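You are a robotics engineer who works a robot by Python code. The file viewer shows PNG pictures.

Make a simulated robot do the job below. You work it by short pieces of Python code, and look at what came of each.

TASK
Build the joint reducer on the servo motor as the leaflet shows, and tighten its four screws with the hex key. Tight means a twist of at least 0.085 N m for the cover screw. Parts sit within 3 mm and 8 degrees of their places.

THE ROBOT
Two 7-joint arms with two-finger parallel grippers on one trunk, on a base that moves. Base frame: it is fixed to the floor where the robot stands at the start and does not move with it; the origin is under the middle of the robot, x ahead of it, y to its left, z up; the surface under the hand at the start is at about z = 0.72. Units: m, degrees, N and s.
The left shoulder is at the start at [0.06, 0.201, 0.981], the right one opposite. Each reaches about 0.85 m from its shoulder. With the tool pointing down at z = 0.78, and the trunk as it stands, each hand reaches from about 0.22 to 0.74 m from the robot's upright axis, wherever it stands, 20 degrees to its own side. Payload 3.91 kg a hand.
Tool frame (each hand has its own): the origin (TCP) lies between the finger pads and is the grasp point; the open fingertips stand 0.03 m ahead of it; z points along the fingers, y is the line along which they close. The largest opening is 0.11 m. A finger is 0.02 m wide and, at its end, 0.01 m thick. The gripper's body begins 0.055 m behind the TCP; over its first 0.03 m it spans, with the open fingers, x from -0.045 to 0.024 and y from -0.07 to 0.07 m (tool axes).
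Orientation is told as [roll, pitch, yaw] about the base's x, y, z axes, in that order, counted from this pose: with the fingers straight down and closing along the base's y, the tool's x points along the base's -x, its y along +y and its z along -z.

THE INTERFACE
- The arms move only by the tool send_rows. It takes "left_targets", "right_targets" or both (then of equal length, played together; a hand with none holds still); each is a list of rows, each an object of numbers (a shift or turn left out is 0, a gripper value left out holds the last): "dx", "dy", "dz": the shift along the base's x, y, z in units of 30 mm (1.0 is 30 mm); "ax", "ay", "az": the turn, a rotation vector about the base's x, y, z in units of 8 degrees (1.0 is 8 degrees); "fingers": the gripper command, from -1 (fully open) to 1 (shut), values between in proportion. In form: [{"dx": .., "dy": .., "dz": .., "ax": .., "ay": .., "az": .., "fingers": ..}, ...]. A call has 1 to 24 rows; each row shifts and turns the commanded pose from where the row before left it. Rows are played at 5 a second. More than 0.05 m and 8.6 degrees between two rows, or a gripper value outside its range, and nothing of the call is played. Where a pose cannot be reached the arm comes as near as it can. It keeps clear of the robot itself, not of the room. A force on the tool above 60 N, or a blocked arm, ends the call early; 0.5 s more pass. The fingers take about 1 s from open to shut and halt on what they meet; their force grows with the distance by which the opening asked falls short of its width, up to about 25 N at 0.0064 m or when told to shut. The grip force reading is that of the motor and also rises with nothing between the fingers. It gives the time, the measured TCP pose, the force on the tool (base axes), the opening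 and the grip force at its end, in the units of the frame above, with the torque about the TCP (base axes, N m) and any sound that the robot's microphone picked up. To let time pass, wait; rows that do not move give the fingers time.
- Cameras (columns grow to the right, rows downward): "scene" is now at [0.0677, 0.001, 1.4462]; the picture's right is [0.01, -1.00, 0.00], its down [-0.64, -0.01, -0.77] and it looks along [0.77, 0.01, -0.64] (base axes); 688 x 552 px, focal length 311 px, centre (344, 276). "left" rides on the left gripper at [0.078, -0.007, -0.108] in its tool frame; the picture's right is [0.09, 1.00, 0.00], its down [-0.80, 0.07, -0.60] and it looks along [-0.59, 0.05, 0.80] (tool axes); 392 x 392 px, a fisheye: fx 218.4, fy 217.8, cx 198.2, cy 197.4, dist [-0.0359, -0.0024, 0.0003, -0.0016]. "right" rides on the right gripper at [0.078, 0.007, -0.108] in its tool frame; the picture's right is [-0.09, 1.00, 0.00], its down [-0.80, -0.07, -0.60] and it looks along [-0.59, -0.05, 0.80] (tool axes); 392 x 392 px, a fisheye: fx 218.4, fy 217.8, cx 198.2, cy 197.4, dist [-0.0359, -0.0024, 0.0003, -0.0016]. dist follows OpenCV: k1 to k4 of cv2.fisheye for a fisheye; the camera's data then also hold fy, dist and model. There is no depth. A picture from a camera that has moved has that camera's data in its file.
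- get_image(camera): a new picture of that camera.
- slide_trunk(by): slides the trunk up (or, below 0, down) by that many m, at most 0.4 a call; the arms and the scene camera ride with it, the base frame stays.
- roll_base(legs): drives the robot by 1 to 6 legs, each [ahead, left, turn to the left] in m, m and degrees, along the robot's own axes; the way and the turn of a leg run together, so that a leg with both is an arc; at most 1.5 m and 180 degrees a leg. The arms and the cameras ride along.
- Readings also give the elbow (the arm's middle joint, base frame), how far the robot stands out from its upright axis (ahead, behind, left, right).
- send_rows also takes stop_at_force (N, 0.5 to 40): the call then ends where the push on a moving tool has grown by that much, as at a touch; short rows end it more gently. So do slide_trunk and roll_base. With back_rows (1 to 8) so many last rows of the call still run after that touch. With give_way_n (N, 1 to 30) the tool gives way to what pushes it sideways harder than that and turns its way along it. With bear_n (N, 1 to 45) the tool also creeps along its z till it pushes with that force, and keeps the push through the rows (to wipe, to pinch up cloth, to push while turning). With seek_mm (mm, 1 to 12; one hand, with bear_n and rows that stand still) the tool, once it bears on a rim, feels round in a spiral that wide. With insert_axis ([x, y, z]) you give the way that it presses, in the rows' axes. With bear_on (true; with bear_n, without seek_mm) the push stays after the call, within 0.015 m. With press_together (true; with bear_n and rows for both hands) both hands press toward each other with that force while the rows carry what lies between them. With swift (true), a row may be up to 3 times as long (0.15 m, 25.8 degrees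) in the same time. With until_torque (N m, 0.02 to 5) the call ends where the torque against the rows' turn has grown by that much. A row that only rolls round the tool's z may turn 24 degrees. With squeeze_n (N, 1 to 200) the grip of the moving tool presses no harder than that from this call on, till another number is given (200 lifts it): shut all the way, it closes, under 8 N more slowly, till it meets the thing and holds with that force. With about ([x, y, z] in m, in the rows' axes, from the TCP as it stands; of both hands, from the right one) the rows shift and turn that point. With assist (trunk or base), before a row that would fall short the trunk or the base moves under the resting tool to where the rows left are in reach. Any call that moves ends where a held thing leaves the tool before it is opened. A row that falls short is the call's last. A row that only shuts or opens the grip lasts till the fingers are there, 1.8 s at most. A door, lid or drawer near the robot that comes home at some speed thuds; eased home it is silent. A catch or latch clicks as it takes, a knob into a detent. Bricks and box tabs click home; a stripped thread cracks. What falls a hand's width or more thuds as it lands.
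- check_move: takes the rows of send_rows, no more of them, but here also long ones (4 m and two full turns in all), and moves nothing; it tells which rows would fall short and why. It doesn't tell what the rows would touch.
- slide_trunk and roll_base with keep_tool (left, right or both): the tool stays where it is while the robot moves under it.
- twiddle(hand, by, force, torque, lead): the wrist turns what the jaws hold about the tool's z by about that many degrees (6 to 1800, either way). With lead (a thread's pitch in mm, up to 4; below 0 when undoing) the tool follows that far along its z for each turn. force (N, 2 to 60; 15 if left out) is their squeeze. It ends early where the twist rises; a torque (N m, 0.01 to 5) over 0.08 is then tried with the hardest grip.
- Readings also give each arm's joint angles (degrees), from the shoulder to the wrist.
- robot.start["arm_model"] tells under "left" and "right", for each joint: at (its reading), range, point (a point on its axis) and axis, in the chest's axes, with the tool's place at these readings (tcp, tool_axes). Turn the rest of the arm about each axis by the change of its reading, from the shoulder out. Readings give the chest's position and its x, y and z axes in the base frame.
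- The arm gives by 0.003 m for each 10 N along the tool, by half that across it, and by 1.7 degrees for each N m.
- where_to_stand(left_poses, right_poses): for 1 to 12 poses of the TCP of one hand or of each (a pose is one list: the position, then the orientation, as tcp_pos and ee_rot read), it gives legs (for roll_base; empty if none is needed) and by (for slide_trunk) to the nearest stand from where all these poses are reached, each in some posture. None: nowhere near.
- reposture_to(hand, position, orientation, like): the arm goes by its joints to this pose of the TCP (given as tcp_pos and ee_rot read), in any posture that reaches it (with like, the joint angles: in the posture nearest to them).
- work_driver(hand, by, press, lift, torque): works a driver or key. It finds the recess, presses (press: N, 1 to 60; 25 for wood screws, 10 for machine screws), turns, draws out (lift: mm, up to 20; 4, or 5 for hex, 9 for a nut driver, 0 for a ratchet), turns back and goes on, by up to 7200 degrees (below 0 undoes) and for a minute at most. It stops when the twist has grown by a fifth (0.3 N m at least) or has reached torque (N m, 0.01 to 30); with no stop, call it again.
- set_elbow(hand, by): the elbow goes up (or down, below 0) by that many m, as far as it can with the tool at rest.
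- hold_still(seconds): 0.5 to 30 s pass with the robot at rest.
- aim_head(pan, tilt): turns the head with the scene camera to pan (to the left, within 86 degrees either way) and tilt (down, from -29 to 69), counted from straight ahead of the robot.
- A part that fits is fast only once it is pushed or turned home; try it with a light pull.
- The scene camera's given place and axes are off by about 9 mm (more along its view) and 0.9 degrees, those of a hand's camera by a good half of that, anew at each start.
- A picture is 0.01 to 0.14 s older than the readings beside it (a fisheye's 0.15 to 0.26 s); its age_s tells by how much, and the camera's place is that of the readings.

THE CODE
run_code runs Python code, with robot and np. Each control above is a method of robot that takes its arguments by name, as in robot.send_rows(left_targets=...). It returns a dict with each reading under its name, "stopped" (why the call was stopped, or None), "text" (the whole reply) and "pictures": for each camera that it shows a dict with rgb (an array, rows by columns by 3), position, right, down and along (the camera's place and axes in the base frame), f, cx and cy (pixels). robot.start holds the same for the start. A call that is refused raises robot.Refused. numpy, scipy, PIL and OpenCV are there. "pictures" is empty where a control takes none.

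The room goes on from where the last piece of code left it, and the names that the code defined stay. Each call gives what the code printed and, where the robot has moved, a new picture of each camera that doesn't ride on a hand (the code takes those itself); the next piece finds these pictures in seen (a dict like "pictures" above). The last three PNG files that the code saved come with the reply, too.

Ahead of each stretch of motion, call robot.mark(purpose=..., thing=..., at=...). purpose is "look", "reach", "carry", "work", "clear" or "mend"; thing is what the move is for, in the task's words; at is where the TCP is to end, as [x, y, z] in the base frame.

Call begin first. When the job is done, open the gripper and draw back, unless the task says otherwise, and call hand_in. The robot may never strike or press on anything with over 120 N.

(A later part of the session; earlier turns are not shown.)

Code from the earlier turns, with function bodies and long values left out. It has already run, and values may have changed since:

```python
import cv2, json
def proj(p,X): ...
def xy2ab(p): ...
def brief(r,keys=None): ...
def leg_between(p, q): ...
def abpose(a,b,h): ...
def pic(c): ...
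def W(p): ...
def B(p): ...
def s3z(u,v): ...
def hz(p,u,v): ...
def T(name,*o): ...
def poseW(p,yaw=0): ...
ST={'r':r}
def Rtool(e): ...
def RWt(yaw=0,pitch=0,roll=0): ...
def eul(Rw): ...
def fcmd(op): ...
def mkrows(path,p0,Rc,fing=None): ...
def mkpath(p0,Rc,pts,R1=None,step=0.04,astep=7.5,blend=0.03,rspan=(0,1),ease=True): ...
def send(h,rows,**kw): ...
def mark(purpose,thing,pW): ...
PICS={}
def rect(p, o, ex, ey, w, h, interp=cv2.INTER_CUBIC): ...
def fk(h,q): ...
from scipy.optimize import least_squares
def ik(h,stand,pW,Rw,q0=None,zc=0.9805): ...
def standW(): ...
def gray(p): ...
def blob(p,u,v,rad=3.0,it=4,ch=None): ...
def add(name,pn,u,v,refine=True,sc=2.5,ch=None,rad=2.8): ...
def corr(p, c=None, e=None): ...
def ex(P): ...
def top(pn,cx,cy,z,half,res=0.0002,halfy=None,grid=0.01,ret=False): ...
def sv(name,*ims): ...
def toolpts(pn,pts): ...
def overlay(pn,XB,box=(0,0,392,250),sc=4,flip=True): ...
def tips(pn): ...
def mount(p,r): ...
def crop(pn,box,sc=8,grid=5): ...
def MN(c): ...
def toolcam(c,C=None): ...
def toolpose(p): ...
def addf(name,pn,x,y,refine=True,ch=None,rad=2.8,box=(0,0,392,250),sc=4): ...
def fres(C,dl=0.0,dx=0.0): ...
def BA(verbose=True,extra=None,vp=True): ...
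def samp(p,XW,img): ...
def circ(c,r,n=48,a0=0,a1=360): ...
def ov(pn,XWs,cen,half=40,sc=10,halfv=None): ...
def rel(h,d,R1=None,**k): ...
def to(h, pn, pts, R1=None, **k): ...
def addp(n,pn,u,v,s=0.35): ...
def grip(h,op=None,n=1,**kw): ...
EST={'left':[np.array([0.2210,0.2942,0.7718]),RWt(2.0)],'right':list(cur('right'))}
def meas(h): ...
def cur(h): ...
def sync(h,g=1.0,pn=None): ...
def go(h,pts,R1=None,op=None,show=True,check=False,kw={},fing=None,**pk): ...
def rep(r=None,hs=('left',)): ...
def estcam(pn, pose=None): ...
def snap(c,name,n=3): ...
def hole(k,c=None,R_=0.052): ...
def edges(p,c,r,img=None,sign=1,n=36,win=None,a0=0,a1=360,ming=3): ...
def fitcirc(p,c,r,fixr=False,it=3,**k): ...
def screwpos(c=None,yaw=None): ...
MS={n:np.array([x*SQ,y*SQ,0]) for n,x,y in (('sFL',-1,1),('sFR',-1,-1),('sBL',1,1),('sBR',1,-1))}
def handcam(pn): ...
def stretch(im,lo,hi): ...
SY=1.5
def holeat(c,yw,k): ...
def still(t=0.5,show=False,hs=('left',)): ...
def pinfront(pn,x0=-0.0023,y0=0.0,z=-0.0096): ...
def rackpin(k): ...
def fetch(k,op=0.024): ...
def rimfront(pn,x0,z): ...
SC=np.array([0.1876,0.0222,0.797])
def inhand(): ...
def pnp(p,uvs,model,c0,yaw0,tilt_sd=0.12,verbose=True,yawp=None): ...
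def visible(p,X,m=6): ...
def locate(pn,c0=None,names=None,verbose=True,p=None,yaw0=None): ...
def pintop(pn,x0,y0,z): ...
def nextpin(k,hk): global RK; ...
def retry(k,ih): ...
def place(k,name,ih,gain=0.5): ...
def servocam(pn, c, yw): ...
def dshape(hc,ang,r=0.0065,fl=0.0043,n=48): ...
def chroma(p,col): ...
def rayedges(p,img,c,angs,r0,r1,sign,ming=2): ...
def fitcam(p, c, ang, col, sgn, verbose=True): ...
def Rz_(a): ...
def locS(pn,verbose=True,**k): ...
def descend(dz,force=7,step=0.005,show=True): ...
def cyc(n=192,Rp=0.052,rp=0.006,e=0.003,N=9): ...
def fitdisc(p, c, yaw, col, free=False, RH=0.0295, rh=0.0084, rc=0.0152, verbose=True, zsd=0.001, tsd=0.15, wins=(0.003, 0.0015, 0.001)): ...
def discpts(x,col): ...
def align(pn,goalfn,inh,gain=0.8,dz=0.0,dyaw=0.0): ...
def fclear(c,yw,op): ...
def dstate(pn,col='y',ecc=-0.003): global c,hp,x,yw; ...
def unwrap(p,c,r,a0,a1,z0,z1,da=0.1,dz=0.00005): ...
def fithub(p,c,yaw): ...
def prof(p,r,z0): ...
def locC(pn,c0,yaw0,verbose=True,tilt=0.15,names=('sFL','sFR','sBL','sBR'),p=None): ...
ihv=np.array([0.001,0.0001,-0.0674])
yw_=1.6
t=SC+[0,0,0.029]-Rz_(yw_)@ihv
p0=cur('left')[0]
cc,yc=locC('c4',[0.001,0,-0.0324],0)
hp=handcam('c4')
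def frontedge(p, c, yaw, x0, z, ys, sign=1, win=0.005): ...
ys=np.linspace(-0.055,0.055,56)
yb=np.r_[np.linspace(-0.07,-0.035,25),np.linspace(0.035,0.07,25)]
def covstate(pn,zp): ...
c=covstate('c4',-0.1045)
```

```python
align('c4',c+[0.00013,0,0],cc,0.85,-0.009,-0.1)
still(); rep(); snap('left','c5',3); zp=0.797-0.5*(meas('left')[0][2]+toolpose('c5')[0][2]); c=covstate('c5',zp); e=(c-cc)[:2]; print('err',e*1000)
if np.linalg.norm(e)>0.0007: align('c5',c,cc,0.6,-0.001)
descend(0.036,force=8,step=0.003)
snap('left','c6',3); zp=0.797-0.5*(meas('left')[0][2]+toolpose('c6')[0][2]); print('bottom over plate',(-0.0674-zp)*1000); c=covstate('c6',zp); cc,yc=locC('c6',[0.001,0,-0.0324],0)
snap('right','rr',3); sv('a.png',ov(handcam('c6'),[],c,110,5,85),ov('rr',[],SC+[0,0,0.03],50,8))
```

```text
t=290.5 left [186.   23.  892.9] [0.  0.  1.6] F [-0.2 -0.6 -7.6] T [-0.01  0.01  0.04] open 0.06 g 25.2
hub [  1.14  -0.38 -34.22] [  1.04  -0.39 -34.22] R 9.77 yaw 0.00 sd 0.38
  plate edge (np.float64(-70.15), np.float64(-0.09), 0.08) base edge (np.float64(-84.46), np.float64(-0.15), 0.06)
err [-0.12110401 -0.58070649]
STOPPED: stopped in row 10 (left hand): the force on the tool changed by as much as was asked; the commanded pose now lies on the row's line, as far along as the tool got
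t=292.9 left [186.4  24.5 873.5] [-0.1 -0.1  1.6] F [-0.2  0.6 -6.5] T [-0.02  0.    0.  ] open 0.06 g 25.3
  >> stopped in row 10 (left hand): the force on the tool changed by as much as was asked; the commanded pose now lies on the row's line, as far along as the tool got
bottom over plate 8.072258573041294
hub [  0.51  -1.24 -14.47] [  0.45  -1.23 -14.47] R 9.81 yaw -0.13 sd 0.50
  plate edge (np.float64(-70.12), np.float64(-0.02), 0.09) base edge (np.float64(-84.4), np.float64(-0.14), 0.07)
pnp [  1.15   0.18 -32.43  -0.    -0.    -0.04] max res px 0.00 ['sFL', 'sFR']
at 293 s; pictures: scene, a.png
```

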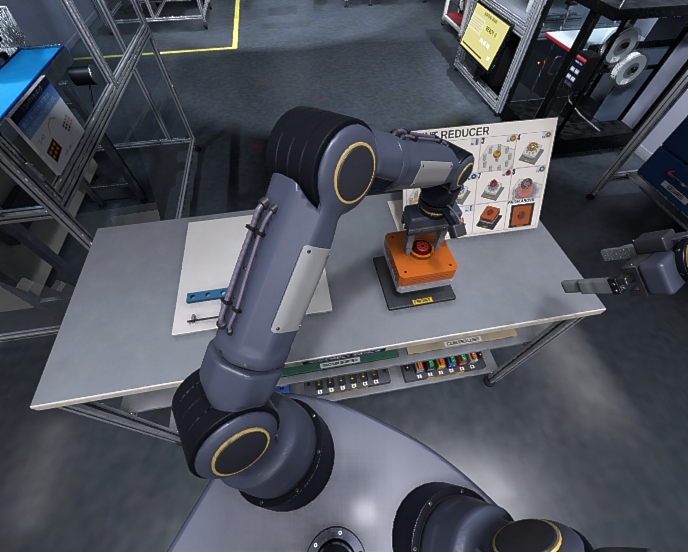

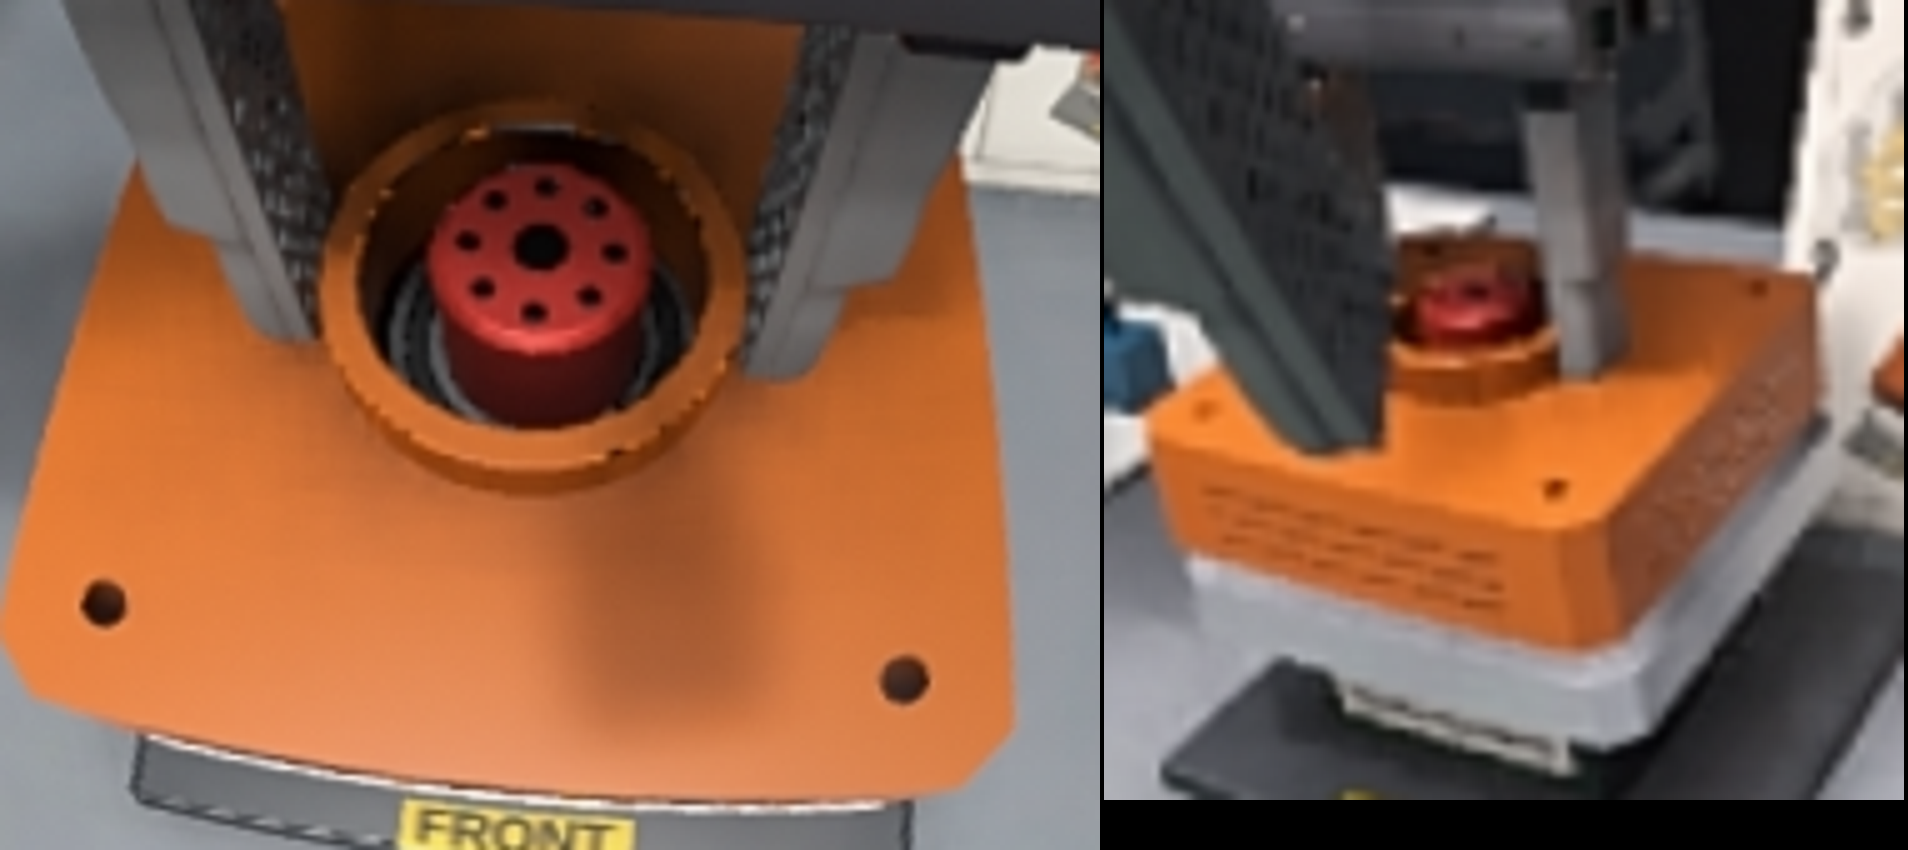

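```python
def cstate(pn):
    global c,zp
    snap('left',pn,3); zp=0.797-0.5*(meas('left')[0][2]+toolpose(pn)[0][2]); c=covstate(pn,zp); e=(c-cc)[:2]; h=(-0.0674-zp)*1000; print('err',(e*1000).round(2),'bottom over plate %.1f'%h); return e,h
align('c6',c+[0.0002,0,0],cc,0.8,0.0008)
still(); rep(); e,h=cstate('c7')
if np.linalg.norm(e)>0.0006: align('c7',c,cc,0.6,0)
descend(0.016,force=9,step=0.003)
e,h=cstate('c8')
```

```text
t=294.1 left [185.9  23.2 873.4] [0.  0.  1.6] F [ 0.8  0.3 -8.3] T [-0.01  0.02 -0.01] open 0.06 g 25.7
hub [  1.44  -0.32 -15.39] [  1.5   -0.37 -15.39] R 9.82 yaw -0.00 sd 0.49
  plate edge (np.float64(-68.57), np.float64(-0.03), 0.08) base edge (np.float64(-84.58), np.float64(-0.05), 0.07)
err [ 0.35 -0.56] bottom over plate 9.0
STOPPED: stopped in row 3 (left hand): the force on the tool changed by as much as was asked; the commanded pose now lies on the row's line, as far along as the tool got
t=295.6 left [185.7  23.7 871.8] [-0.1 -0.2  1.7] F [ 0.   0.2 -8.1] T [0.01 0.01 0.  ] open 0.06 g 25.1
  >> stopped in row 3 (left hand): the force on the tool changed by as much as was asked; the commanded pose now lies on the row's line, as far along as the tool got
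hub [  1.67  -0.2  -12.99] [  1.69  -0.14 -12.99] R 9.76 yaw -0.14 sd 0.32
  plate edge (np.float64(-68.99), np.float64(0.07), 0.08) base edge (np.float64(-84.5), np.float64(-0.15), 0.07)
err [ 0.54 -0.32] bottom over plate 6.6
at 296 s; pictures: scene
```

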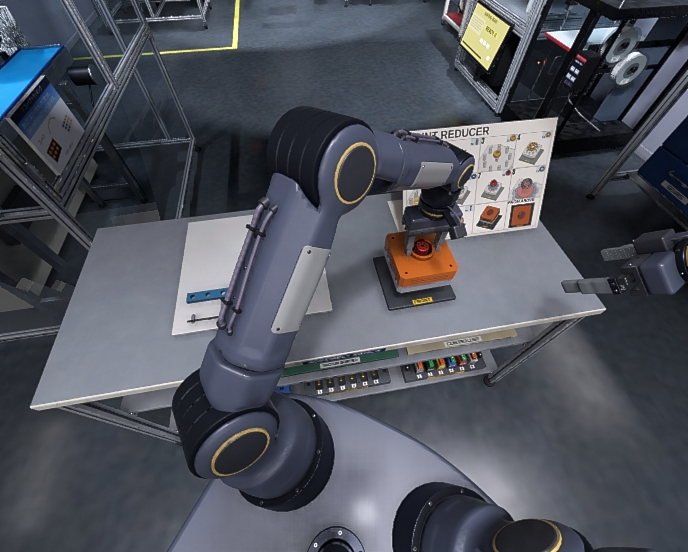

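```python
r=robot.send_rows(left_targets=[{}]*4,bear_n=10,seek_mm=1.2); ST['r']=r; rep(r); sync('left')
still(); rep(); e,h=cstate('c9'); cc,yc=locC('c9',[0.001,0,-0.0324],0)
snap('right','rr',3); sv('a.png',ov(handcam('c9'),[],c,110,5,85),ov('rr',[],SC+[0,0,0.03],50,8))
```

```text
t=312.9 left [186.6  22.2 862.5] [0.  0.3 0.9] F [-2.7 -0.5  0.5] T [0.46 0.07 0.2 ] open 0.06 g 24.8
  >> the left tool went since the first touch: [-0.001, -0.0004, -0.0011]
t=313.4 left [187.   22.  862.5] [0.  0.2 0.8] F [-1.2 -0.  -1.3] T [-0.07  0.04 -0.01] open 0.06 g 25.2
hub [ 0.11 -0.24 -4.36] [ 0.08 -0.37 -4.36] R 9.84 yaw 1.13 sd 0.36
  plate edge (np.float64(-68.66), np.float64(1.68), 0.56) base edge (np.float64(-83.26), np.float64(0.8), 0.08)
err [-1.06 -0.55] bottom over plate -2.0
pnp [  1.04   0.15 -31.59   0.     0.     0.33] max res px 0.00 ['sFL', 'sFR']
at 313 s; pictures: scene, a.png
```

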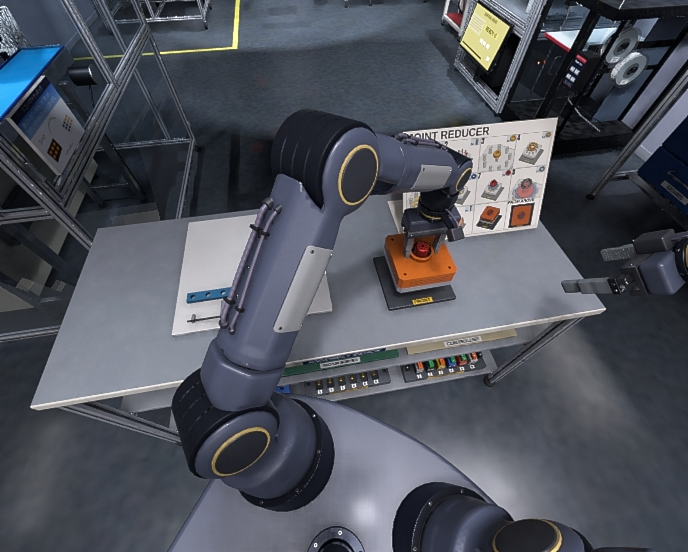

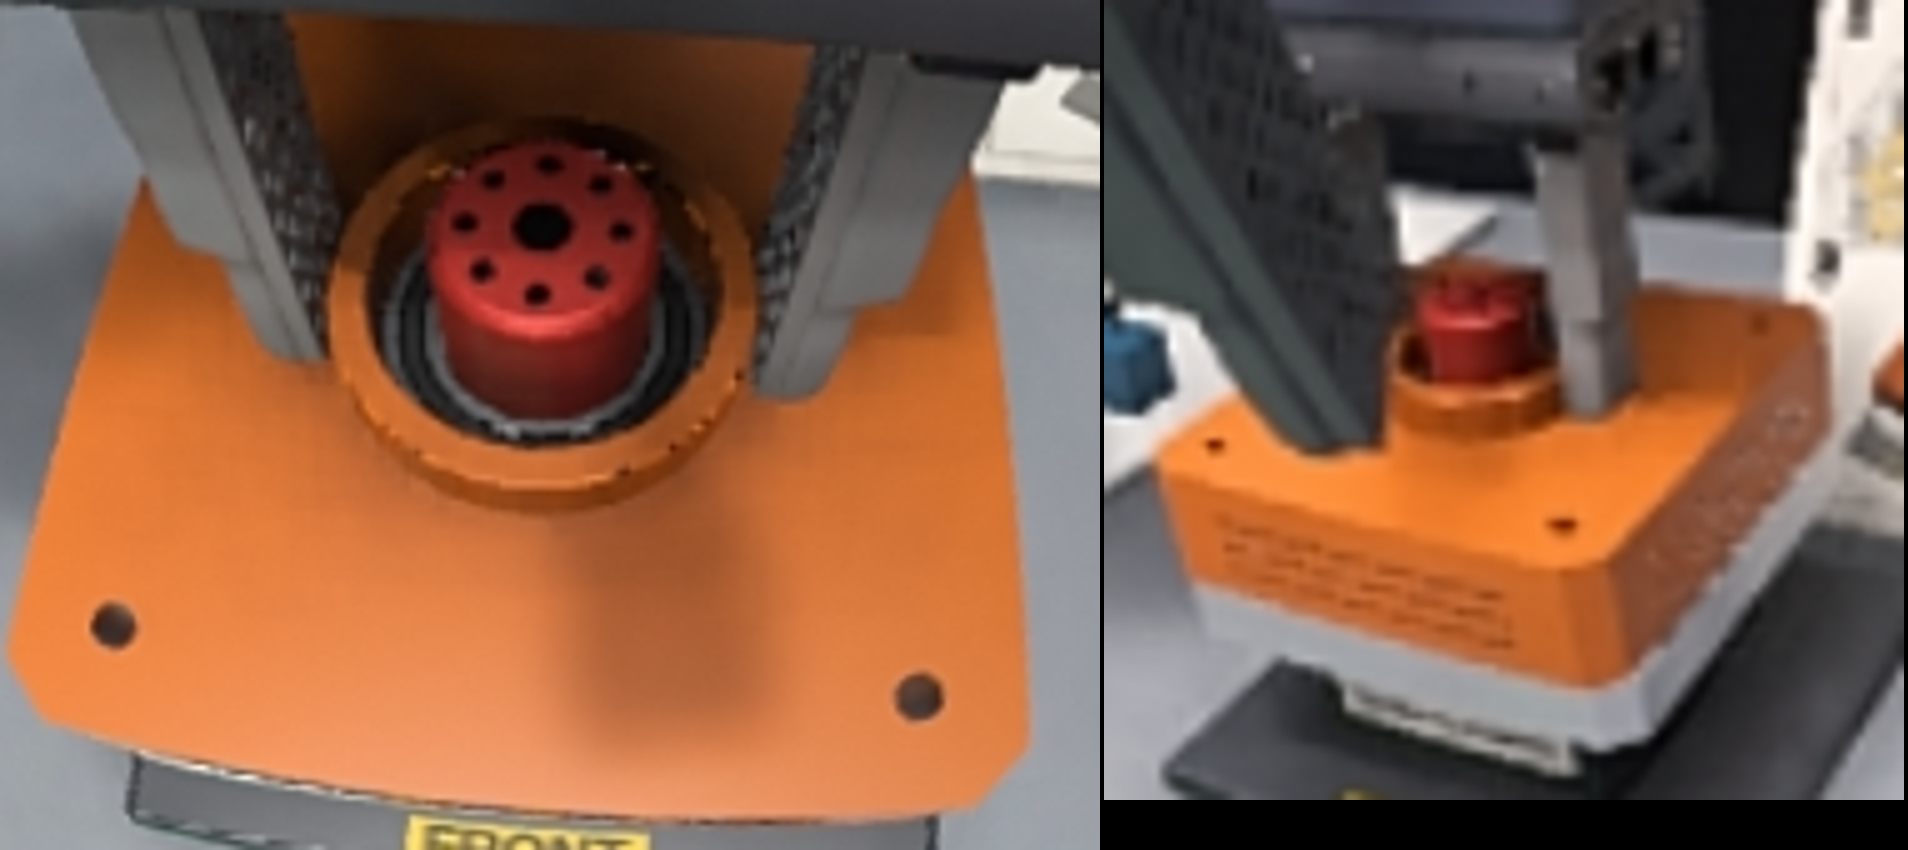

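```python
def sideedges(p,c,yaw,z,xs,y0,sign,win=0.004,img=None):
    g=gray(p) if img is None else img; out=[]
    for s_ in (1,-1):
        ys_=s_*np.linspace(y0-win,y0+win,81); v=[]
        for xx in xs:
            X=c+np.stack([0*ys_+xx,ys_,0*ys_+z],-1)@Rz_(yaw).T; G=sign*np.gradient(samp(p,X,g)); k=G.argmax()
            if 0<k<80:
                a,b,d=G[k-1:k+2]; v.append(ys_[k]+0.5*(a-d)/(a-2*b+d-1e-9)*(ys_[1]-ys_[0]))
        out.append(np.median(v)*1000)
    return round((out[0]+out[1])/2,2),round((out[0]-out[1])/2,2)
def basemeas(pn,c_,y_):
    hp=handcam(pn); Rt=toolpose(pn)[1]; 
    return frontedge(hp,c_,y_,-0.085,-0.066,yb,-1,0.005),sideedges(hp,c_,y_,-0.066,np.linspace(-0.082,-0.076,9),0.085,1),sideedges(hp,c_,y_,-0.066,np.linspace(-0.082,-0.076,9),0.025,-1,img=chroma(hp,'y')),eul(Rt).round(2)
for pn in ('g4','o4','o3','g3'):
    c_,y_=locS(pn,verbose=False); print(pn,(c_*1000).round(1),*basemeas(pn,c_,y_))
cS=cc-[0,0,0.0345]; print('now',*basemeas('c9',cS,yc))
sv('a.png',np.vstack([top(servocam('o4',*locS('o4',verbose=False)),-0.078,0,-0.066,0.016,0.00012,halfy=0.095,grid=0.01),top(servocam('c9',cS,yc),-0.078,0,-0.066,0.016,0.00012,halfy=0.095,grid=0.01),top(servocam('c9',cS,yc),-0.070,0,0,0.016,0.00012,halfy=0.095,grid=0.01)]))
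```

```text
numpy/_core/fromnumeric.py:3860: RuntimeWarning: Mean of empty slice.
  return _methods._mean(a, axis=axis, dtype=dtype,
numpy/_core/_methods.py:144: RuntimeWarning: invalid value encountered in scalar divide
  ret = ret.dtype.type(ret / rcount)
g4 [  0.8   0.1 -57.5] (np.float64(-84.69), np.float64(-0.06), 0.09) (np.float64(nan), np.float64(nan)) (np.float64(0.06), np.float64(25.48)) [-0.05  0.09  1.1 ]
o4 [  0.9   0.  -64.7] (np.float64(-84.74), np.float64(-0.07), 0.09) (np.float64(nan), np.float64(nan)) (np.float64(0.2), np.float64(25.27)) [-0.08  0.1   1.01]
o3 [  0.1   0.9 -85.3] (np.float64(-84.91), np.float64(0.02), 0.08) (np.float64(nan), np.float64(nan)) (np.float64(0.42), np.float64(25.36)) [-0.32 -0.07  1.03]
g3 [  2.3   0.7 -98.5] (np.float64(-84.93), np.float64(-0.09), 0.05) (np.float64(nan), np.float64(nan)) (np.float64(0.16), np.float64(25.28)) [-0.01  0.04  1.13]
now (np.float64(-84.24), np.float64(0.47), 0.08) (np.float64(1.3), np.float64(86.21)) (np.float64(-1.82), np.float64(25.41)) [0.01 0.21 0.75]
at 313 s; pictures: a.png
```

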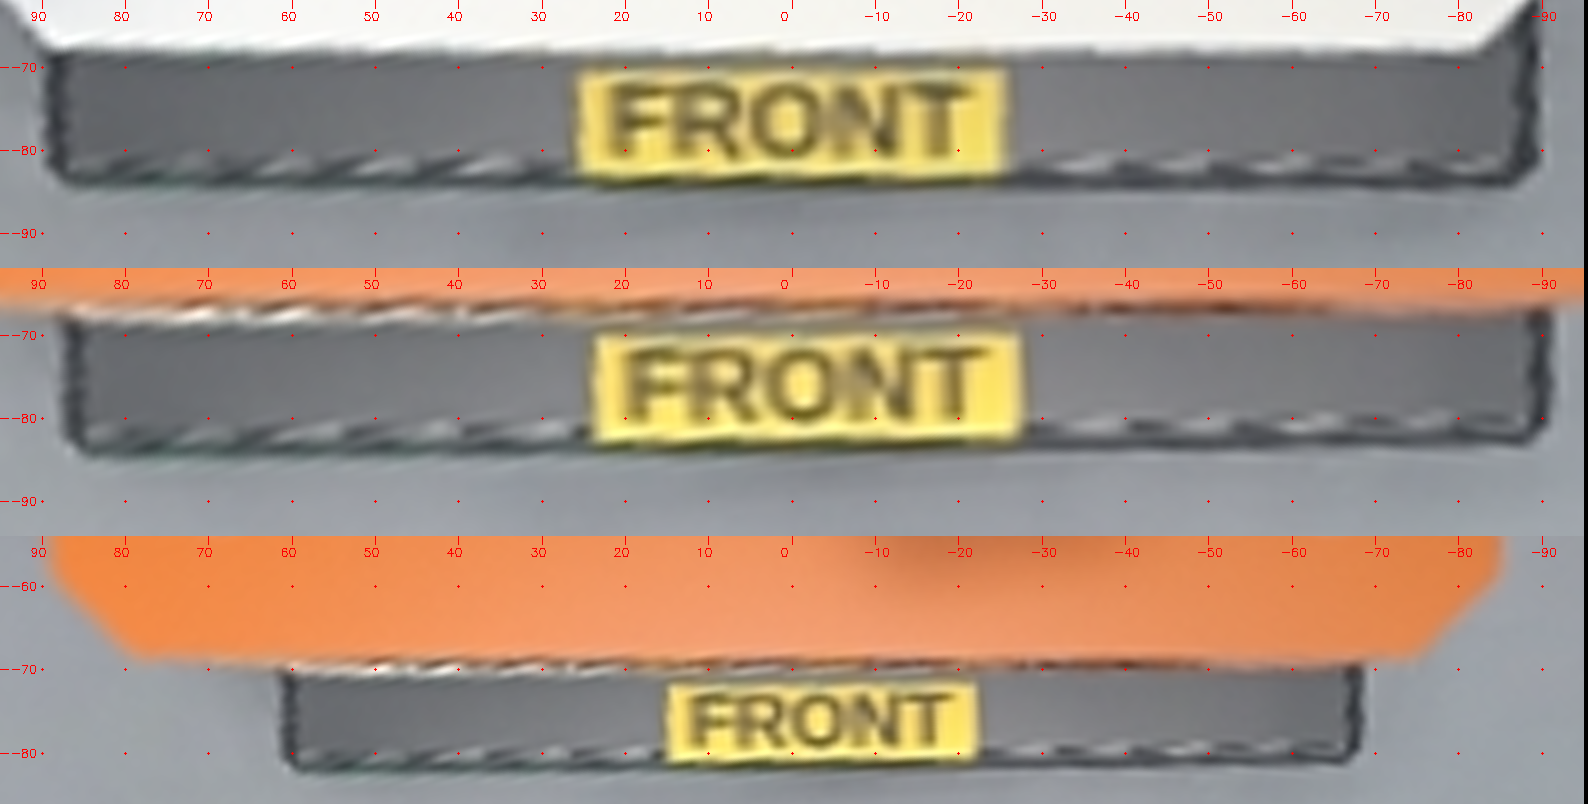

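```python
def coverr(pn):
    global cc,yc
    snap('left',pn,3); cc,yc=locC(pn,cc,yc,verbose=False); cS=cc-[0,0,0.0345]; hp=handcam(pn)
    fe=frontedge(hp,cS,yc,-0.085,-0.066,yb,-1,0.005); ly=sideedges(hp,cS,yc,-0.066,np.linspace(-0.082,-0.076,9),0.025,-1,img=chroma(hp,'y'))
    e=0.5*(eul(toolpose(pn)[1])+eul(meas('left')[1])); dyaw=fe[1]+0.06
    dx=fe[0]+84.72-(e[1]-0.1)*1.2; dy=ly[0]-(0.05-1.15*e[0])+79*np.radians(dyaw)
    print('servo from cover: dx %.2f dy %.2f dyaw %.2f'%(dx,dy,dyaw),'tilt',e.round(2),'label w',ly[1]); return np.array([dx,dy,0])/1000,dyaw
mark('mend','the cover',cur('left')[0])
align('c9',np.array([0.0003,-0.0012,0]),np.zeros(3),1.0,0.0022,0.55)
still(); rep(); e,dyaw=coverr('c10')
```

```text
t=314.7 left [187.7  20.9 863.2] [0.1 0.2 2.2] F [-0.8  1.1 -6.9] T [-0.1   0.05 -0.02] open 0.06 g 24.5
servo from cover: dx -0.21 dy 0.90 dyaw -0.77 tilt [0.06 0.3  2.2 ] label w 25.25
at 315 s; pictures: scene
```

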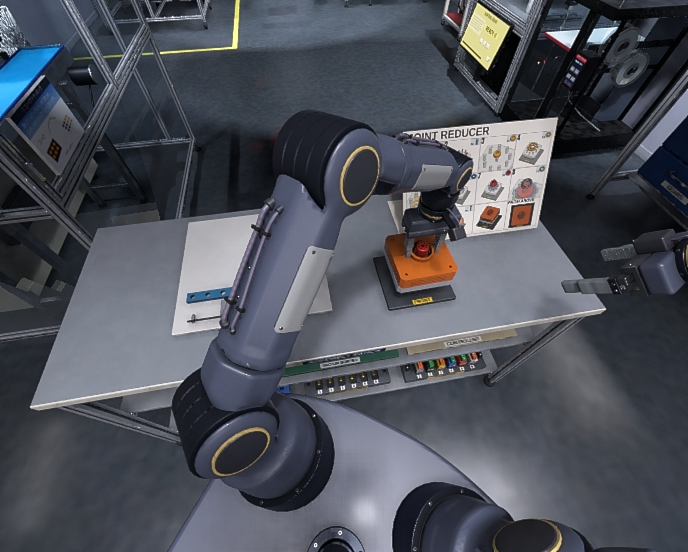

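```python
align('c10',e,np.zeros(3),0.7,0.0,dyaw*0.95)
still(); rep(); e,dyaw=coverr('c11')
```

```text
t=315.5 left [187.9  20.8 863.2] [-0.1  0.   1.7] F [-0.7  0.1 -6.5] T [-0.06  0.1   0.  ] open 0.06 g 24.5
servo from cover: dx -0.89 dy 0.69 dyaw -0.40 tilt [-0.02 -0.02  1.72] label w 25.32
at 316 s; pictures: scene
```

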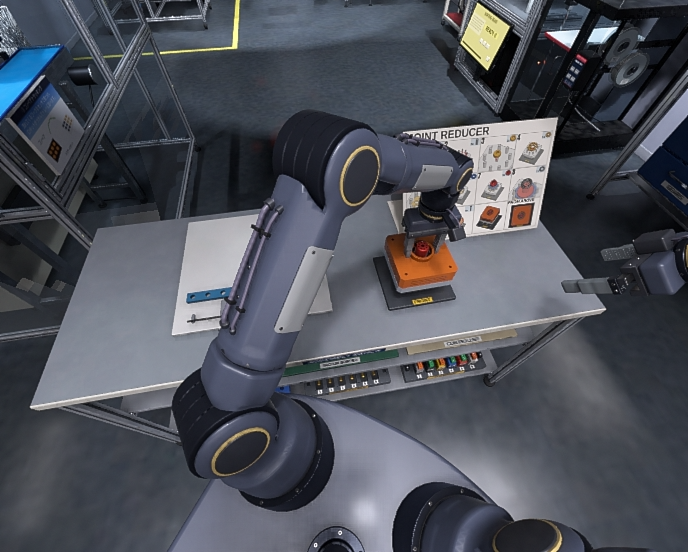

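```python
align('c11',e,np.zeros(3),0.8,0.0,dyaw*0.9)
still(); rep(); e,dyaw=coverr('c12')
```

```text
t=316.6 left [187.1  22.1 862.8] [ 0.  -0.1  1.2] F [ 0.   0.2 -8.2] T [-0.02 -0.04  0.  ] open 0.06 g 25.2
servo from cover: dx 0.06 dy -0.58 dyaw 0.06 tilt [ 0.06 -0.08  1.2 ] label w 25.4
at 317 s; pictures: scene
```

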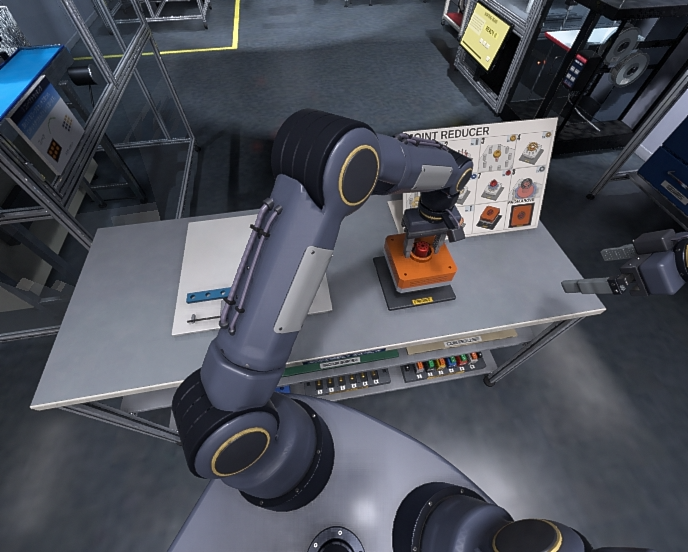

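```python
align('c12',e,np.zeros(3),0.8,-0.0003,0)
go('left',cur('left')[0]+[0,0,-0.0028],show=False)
still(); rep(); e,dyaw=coverr('c13')
```

```text
t=317.8 left [186.9  21.8 862.8] [ 0.  -0.1  1.2] F [ 1.3 -1.6  2.1] T [0.16 0.07 0.01] open 0.06 g 25.6
servo from cover: dx 0.18 dy -0.12 dyaw 0.05 tilt [ 0.05 -0.08  1.2 ] label w 25.28
at 318 s; pictures: scene
```

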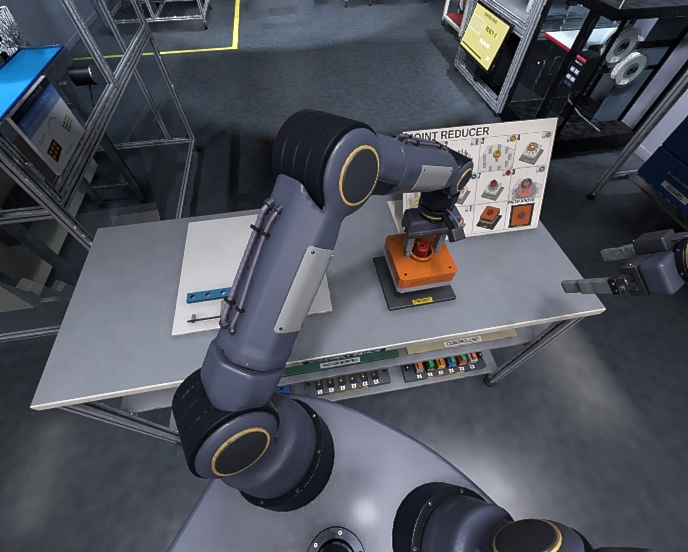

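```python
sv('a.png',np.vstack([top(estcam(n),0.277,0.345,0.772,0.017,0.00012,halfy=0.085,grid=0.01) for n in ('g1','g2','c1','d1','l6b')]))
for n in ('g1','g2','c1','d1','l6b'): print(n,W(estcam(n)['position']).round(4))
```

```text
g1 [0.2565 0.3612 0.8891]
g2 [0.2565 0.3608 0.8699]
c1 [0.244  0.5426 0.931 ]
d1 [0.3411 0.4436 0.8911]
l6b [0.1444 0.2868 0.9492]
at 318 s; pictures: a.png
```

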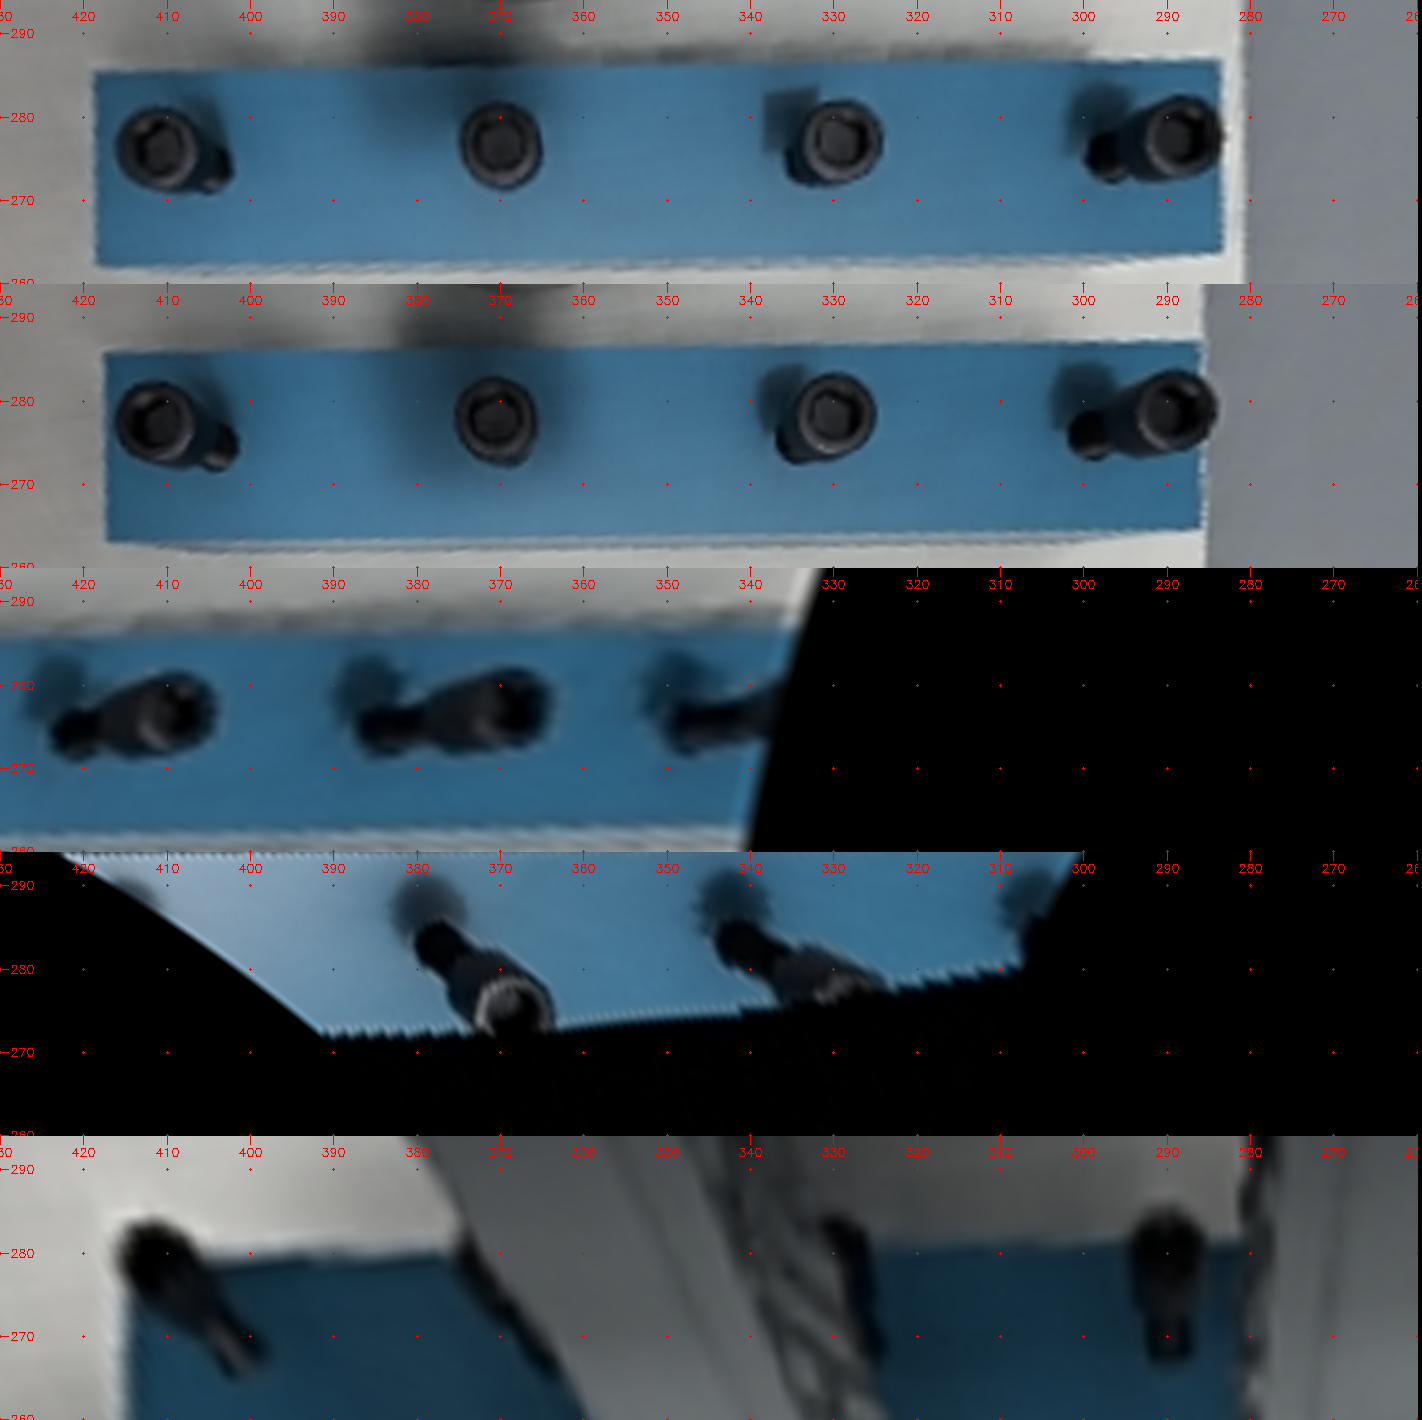

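```python
p0,Rc=cur('left'); mark('clear','the cover',p0+[0,0,0.04])
r=send('left',[dict(dz=0.0006/0.03,fingers=fcmd(0.070))]); sync('left'); EST['left'][1]=RWt(1.2,-0.08,0.05)
p0=cur('left')[0]; YAW=1.5
def rackscrew(k): return np.array([0.2773,0.2899])+0.040*k*np.array([np.cos(np.radians(90.7)),np.sin(np.radians(90.7))])
P=rackscrew(0); mark('reach','the first screw',[*P,0.799])
go('left',[[p0[0],p0[1],0.915],[0.24,0.18,0.90],[*P,0.85],[*P,0.812]],RWt(YAW),fing=lambda q:fcmd(0.070 if q[2]<0.9 and q[1]<0.1 else 0.022),blend=0.02)
still(); snap('left','s1',3); sync('left',0.3); sync('left',0.3,'s1'); PICS['s1']['est']=cur('left')
print(cur('left')[0]*1000)
p=estcam('s1')
sv('a.png',stretch(ov(p,[np.vstack([circ([*rackscrew(k),0.7745],0.005,24) for k in range(4)]),np.vstack([circ([*rackscrew(k),0.7685],0.005,24) for k in range(4)]),np.vstack([circ([*rackscrew(k),0.757],0.0033,24) for k in range(4)])],[*rackscrew(1),0.77],85,10,35),0,130))
```

```text
t=323.2 left [274.1 290.1 807.6] [0.  0.  1.1] F [ 0.3 -1.3 -0.5] T [ 0.01  0.   -0.01] open 0.0221 g 0.0
   meas-cmd [-3.2  0.2 -4.4]
[274.10873313 289.9112346  807.96927891]
at 324 s; pictures: scene, a.png
```

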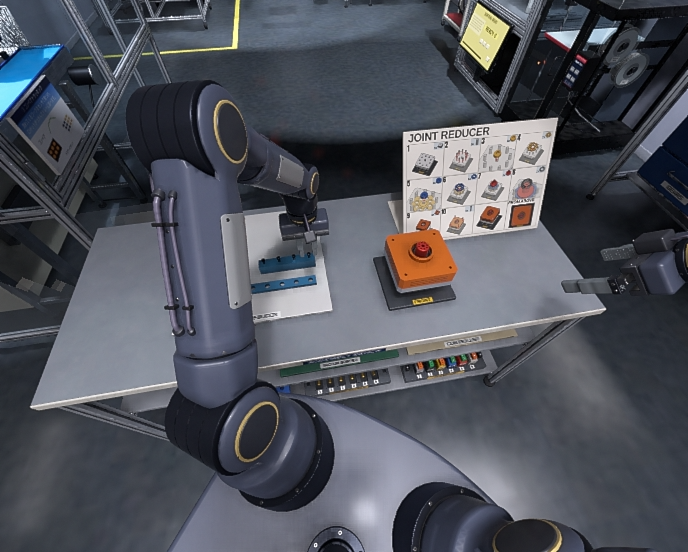

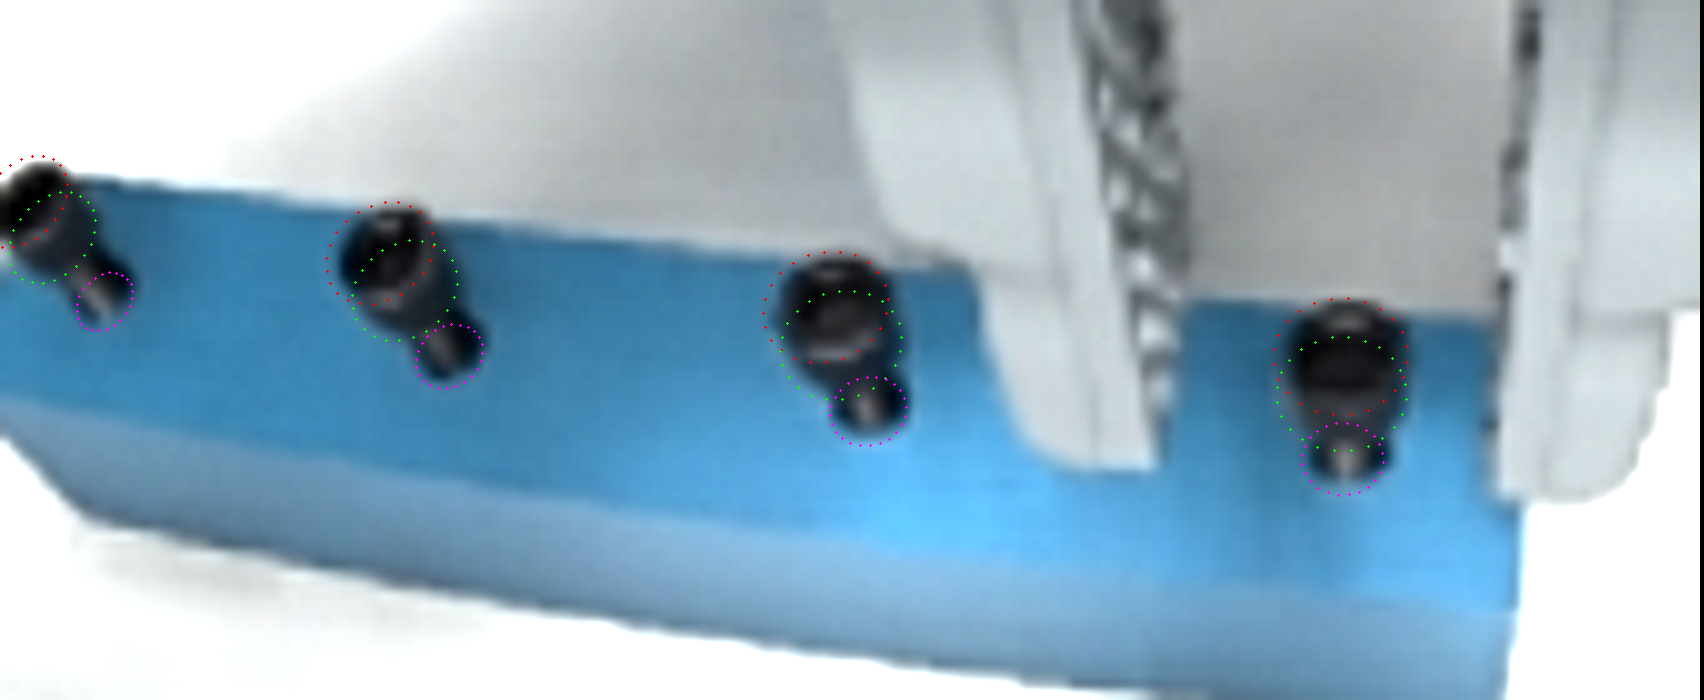

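```python
def dark(p,c,r,win=0.002,**k):
    return fitcirc(p,c,r,win=win,**k)
go('left',[0.2774,0.2898,0.7992],RWt(YAW),step=0.005)
grip('left'); still(); snap('left','s2',4); hp=handcam('s2'); print(toolpose('s2')[0]*1000)
zt=0.7745-0.5*(toolpose('s2')[0][2]+meas('left')[0][2])
sv('a.png',stretch(ov(hp,[circ([0,0,zt],0.005,24),circ([0,0,zt-0.006],0.005,24),circ([0,0,zt-0.0175],0.003,24)],[0,0,-0.03],30,14),0,160),stretch(ov(hp,[],[0,0,-0.03],30,14),0,160))
```

```text
t=324.8 left [278.2 290.4 799.8] [0.2 0.1 1.5] F [-0.2  1.2 -0.3] T [ 0.02 -0.    0.  ] open 0.0221 g 0.0
   meas-cmd [0.8 0.6 0.6]
t=325.8 left [279.8 288.1 800.1] [0.2 0.1 1.5] F [-0.4  0.2  0.7] T [-0.02  0.    0.  ] open 0.0086 g 25.0
[279.17102936 287.69680464 799.36184141]
at 326 s; pictures: scene, a.png
```

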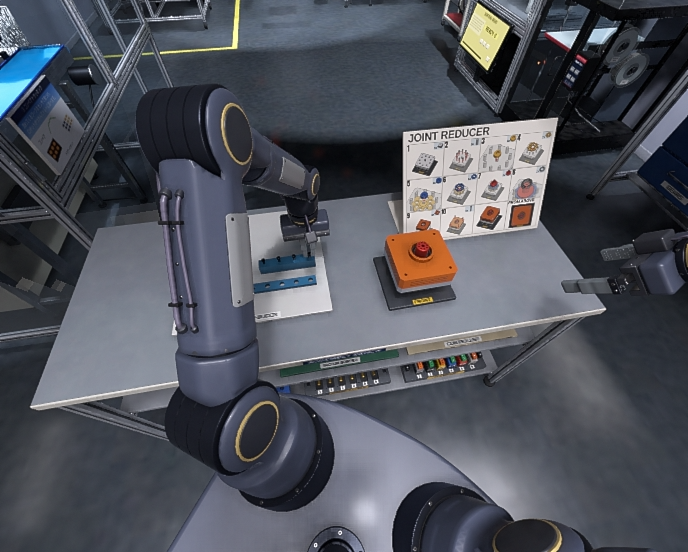

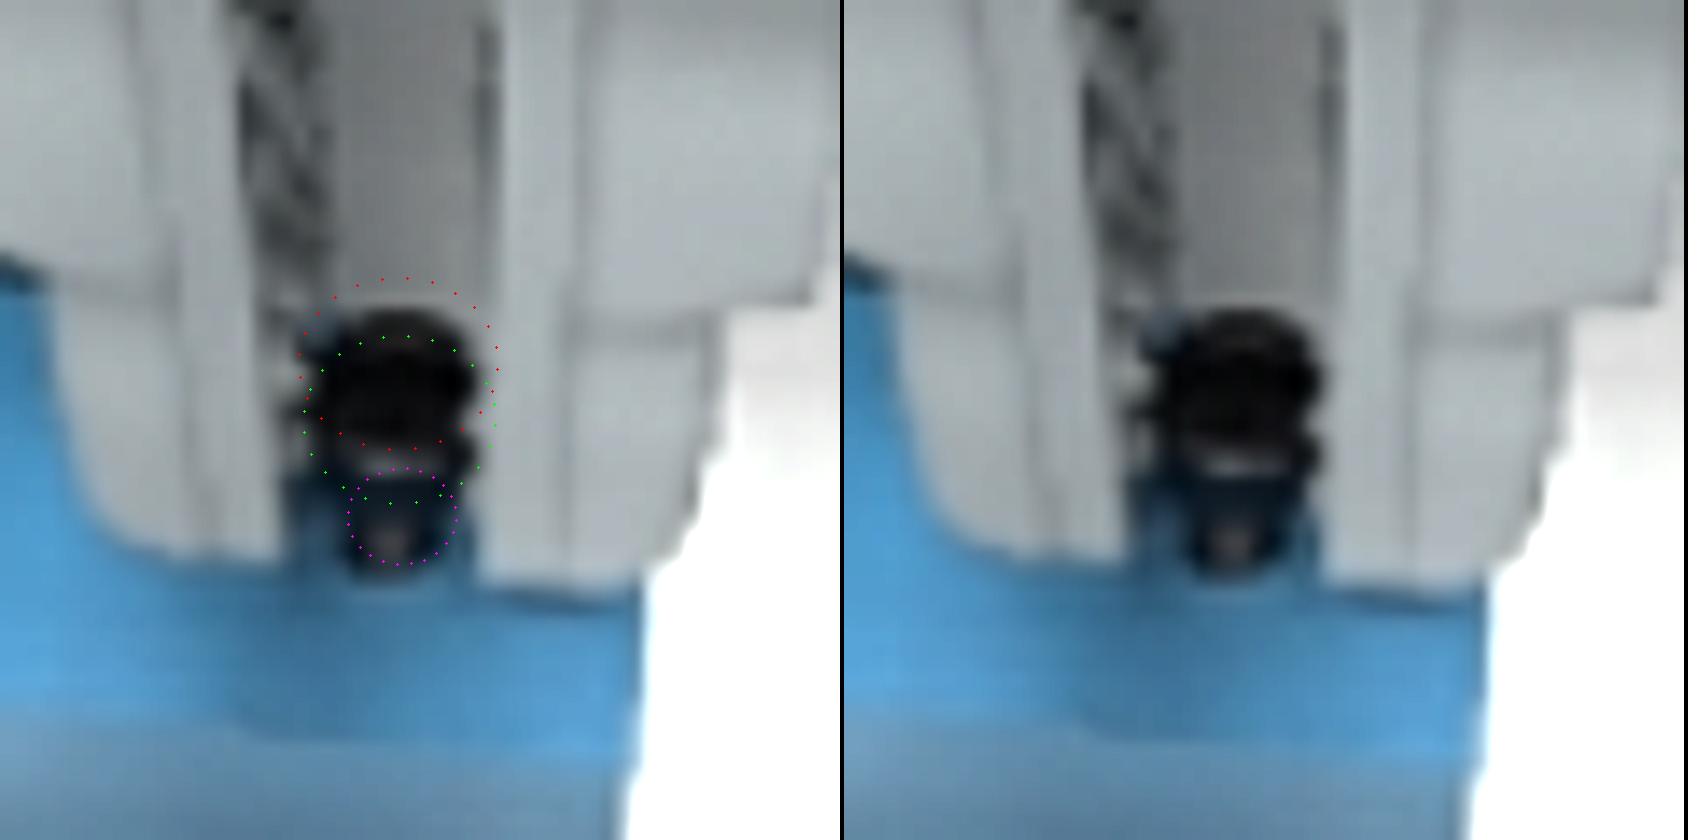

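```python
CT=SC+[0,0,0.0343]
def chole(n): return CT+Rz_(SY)@MS[n]
sync('left',0.5)
H=chole('sBR'); iht=np.array([-0.0015,0,-0.0715]); t=H-Rz_(YAW)@iht; p0=cur('left')[0]
mark('carry','the first screw',t-[0,0,0.034])
go('left',[[p0[0],p0[1],0.875],[0.255,0.17,0.928],[t[0],t[1],0.928],t+[0,0,0.009]],RWt(YAW),blend=0.025,step=0.035)
still(); snap('left','s3',4); hp=handcam('s3')
cc,yc=locC('s3',Rz_(-YAW)@(CT-cur('left')[0]),0); Hh=cc+Rz_(yc)@MS['sBR']; print('hole in hand',Hh*1000)
sv('a.png',stretch(ov(hp,[circ(Hh,0.0033,24),circ([-0.0015,0,-0.0715],0.003,24),circ([-0.0015,0,-0.025],0.005,24)],[0,0,-0.05],30,14),0,180),ov(hp,[],cc,100,4))
```

```text
t=330.1 left [244.6 -28.5 911.6] [0.3 0.1 1.5] F [ 0.1 -0.7  0.3] T [-0.04  0.04 -0.01] open 0.0086 g 25.4
   meas-cmd [ 0.1  1.8 -0.2]
pnp [-5.505e+01  5.249e+01 -8.069e+01 -6.000e-02 -1.000e-02 -1.300e-01] max res px 0.22 ['sFL', 'sFR', 'sBL', 'sBR']
hole in hand [ -1.17359516  -1.63186317 -80.68553608]
at 331 s; pictures: scene, a.png
```

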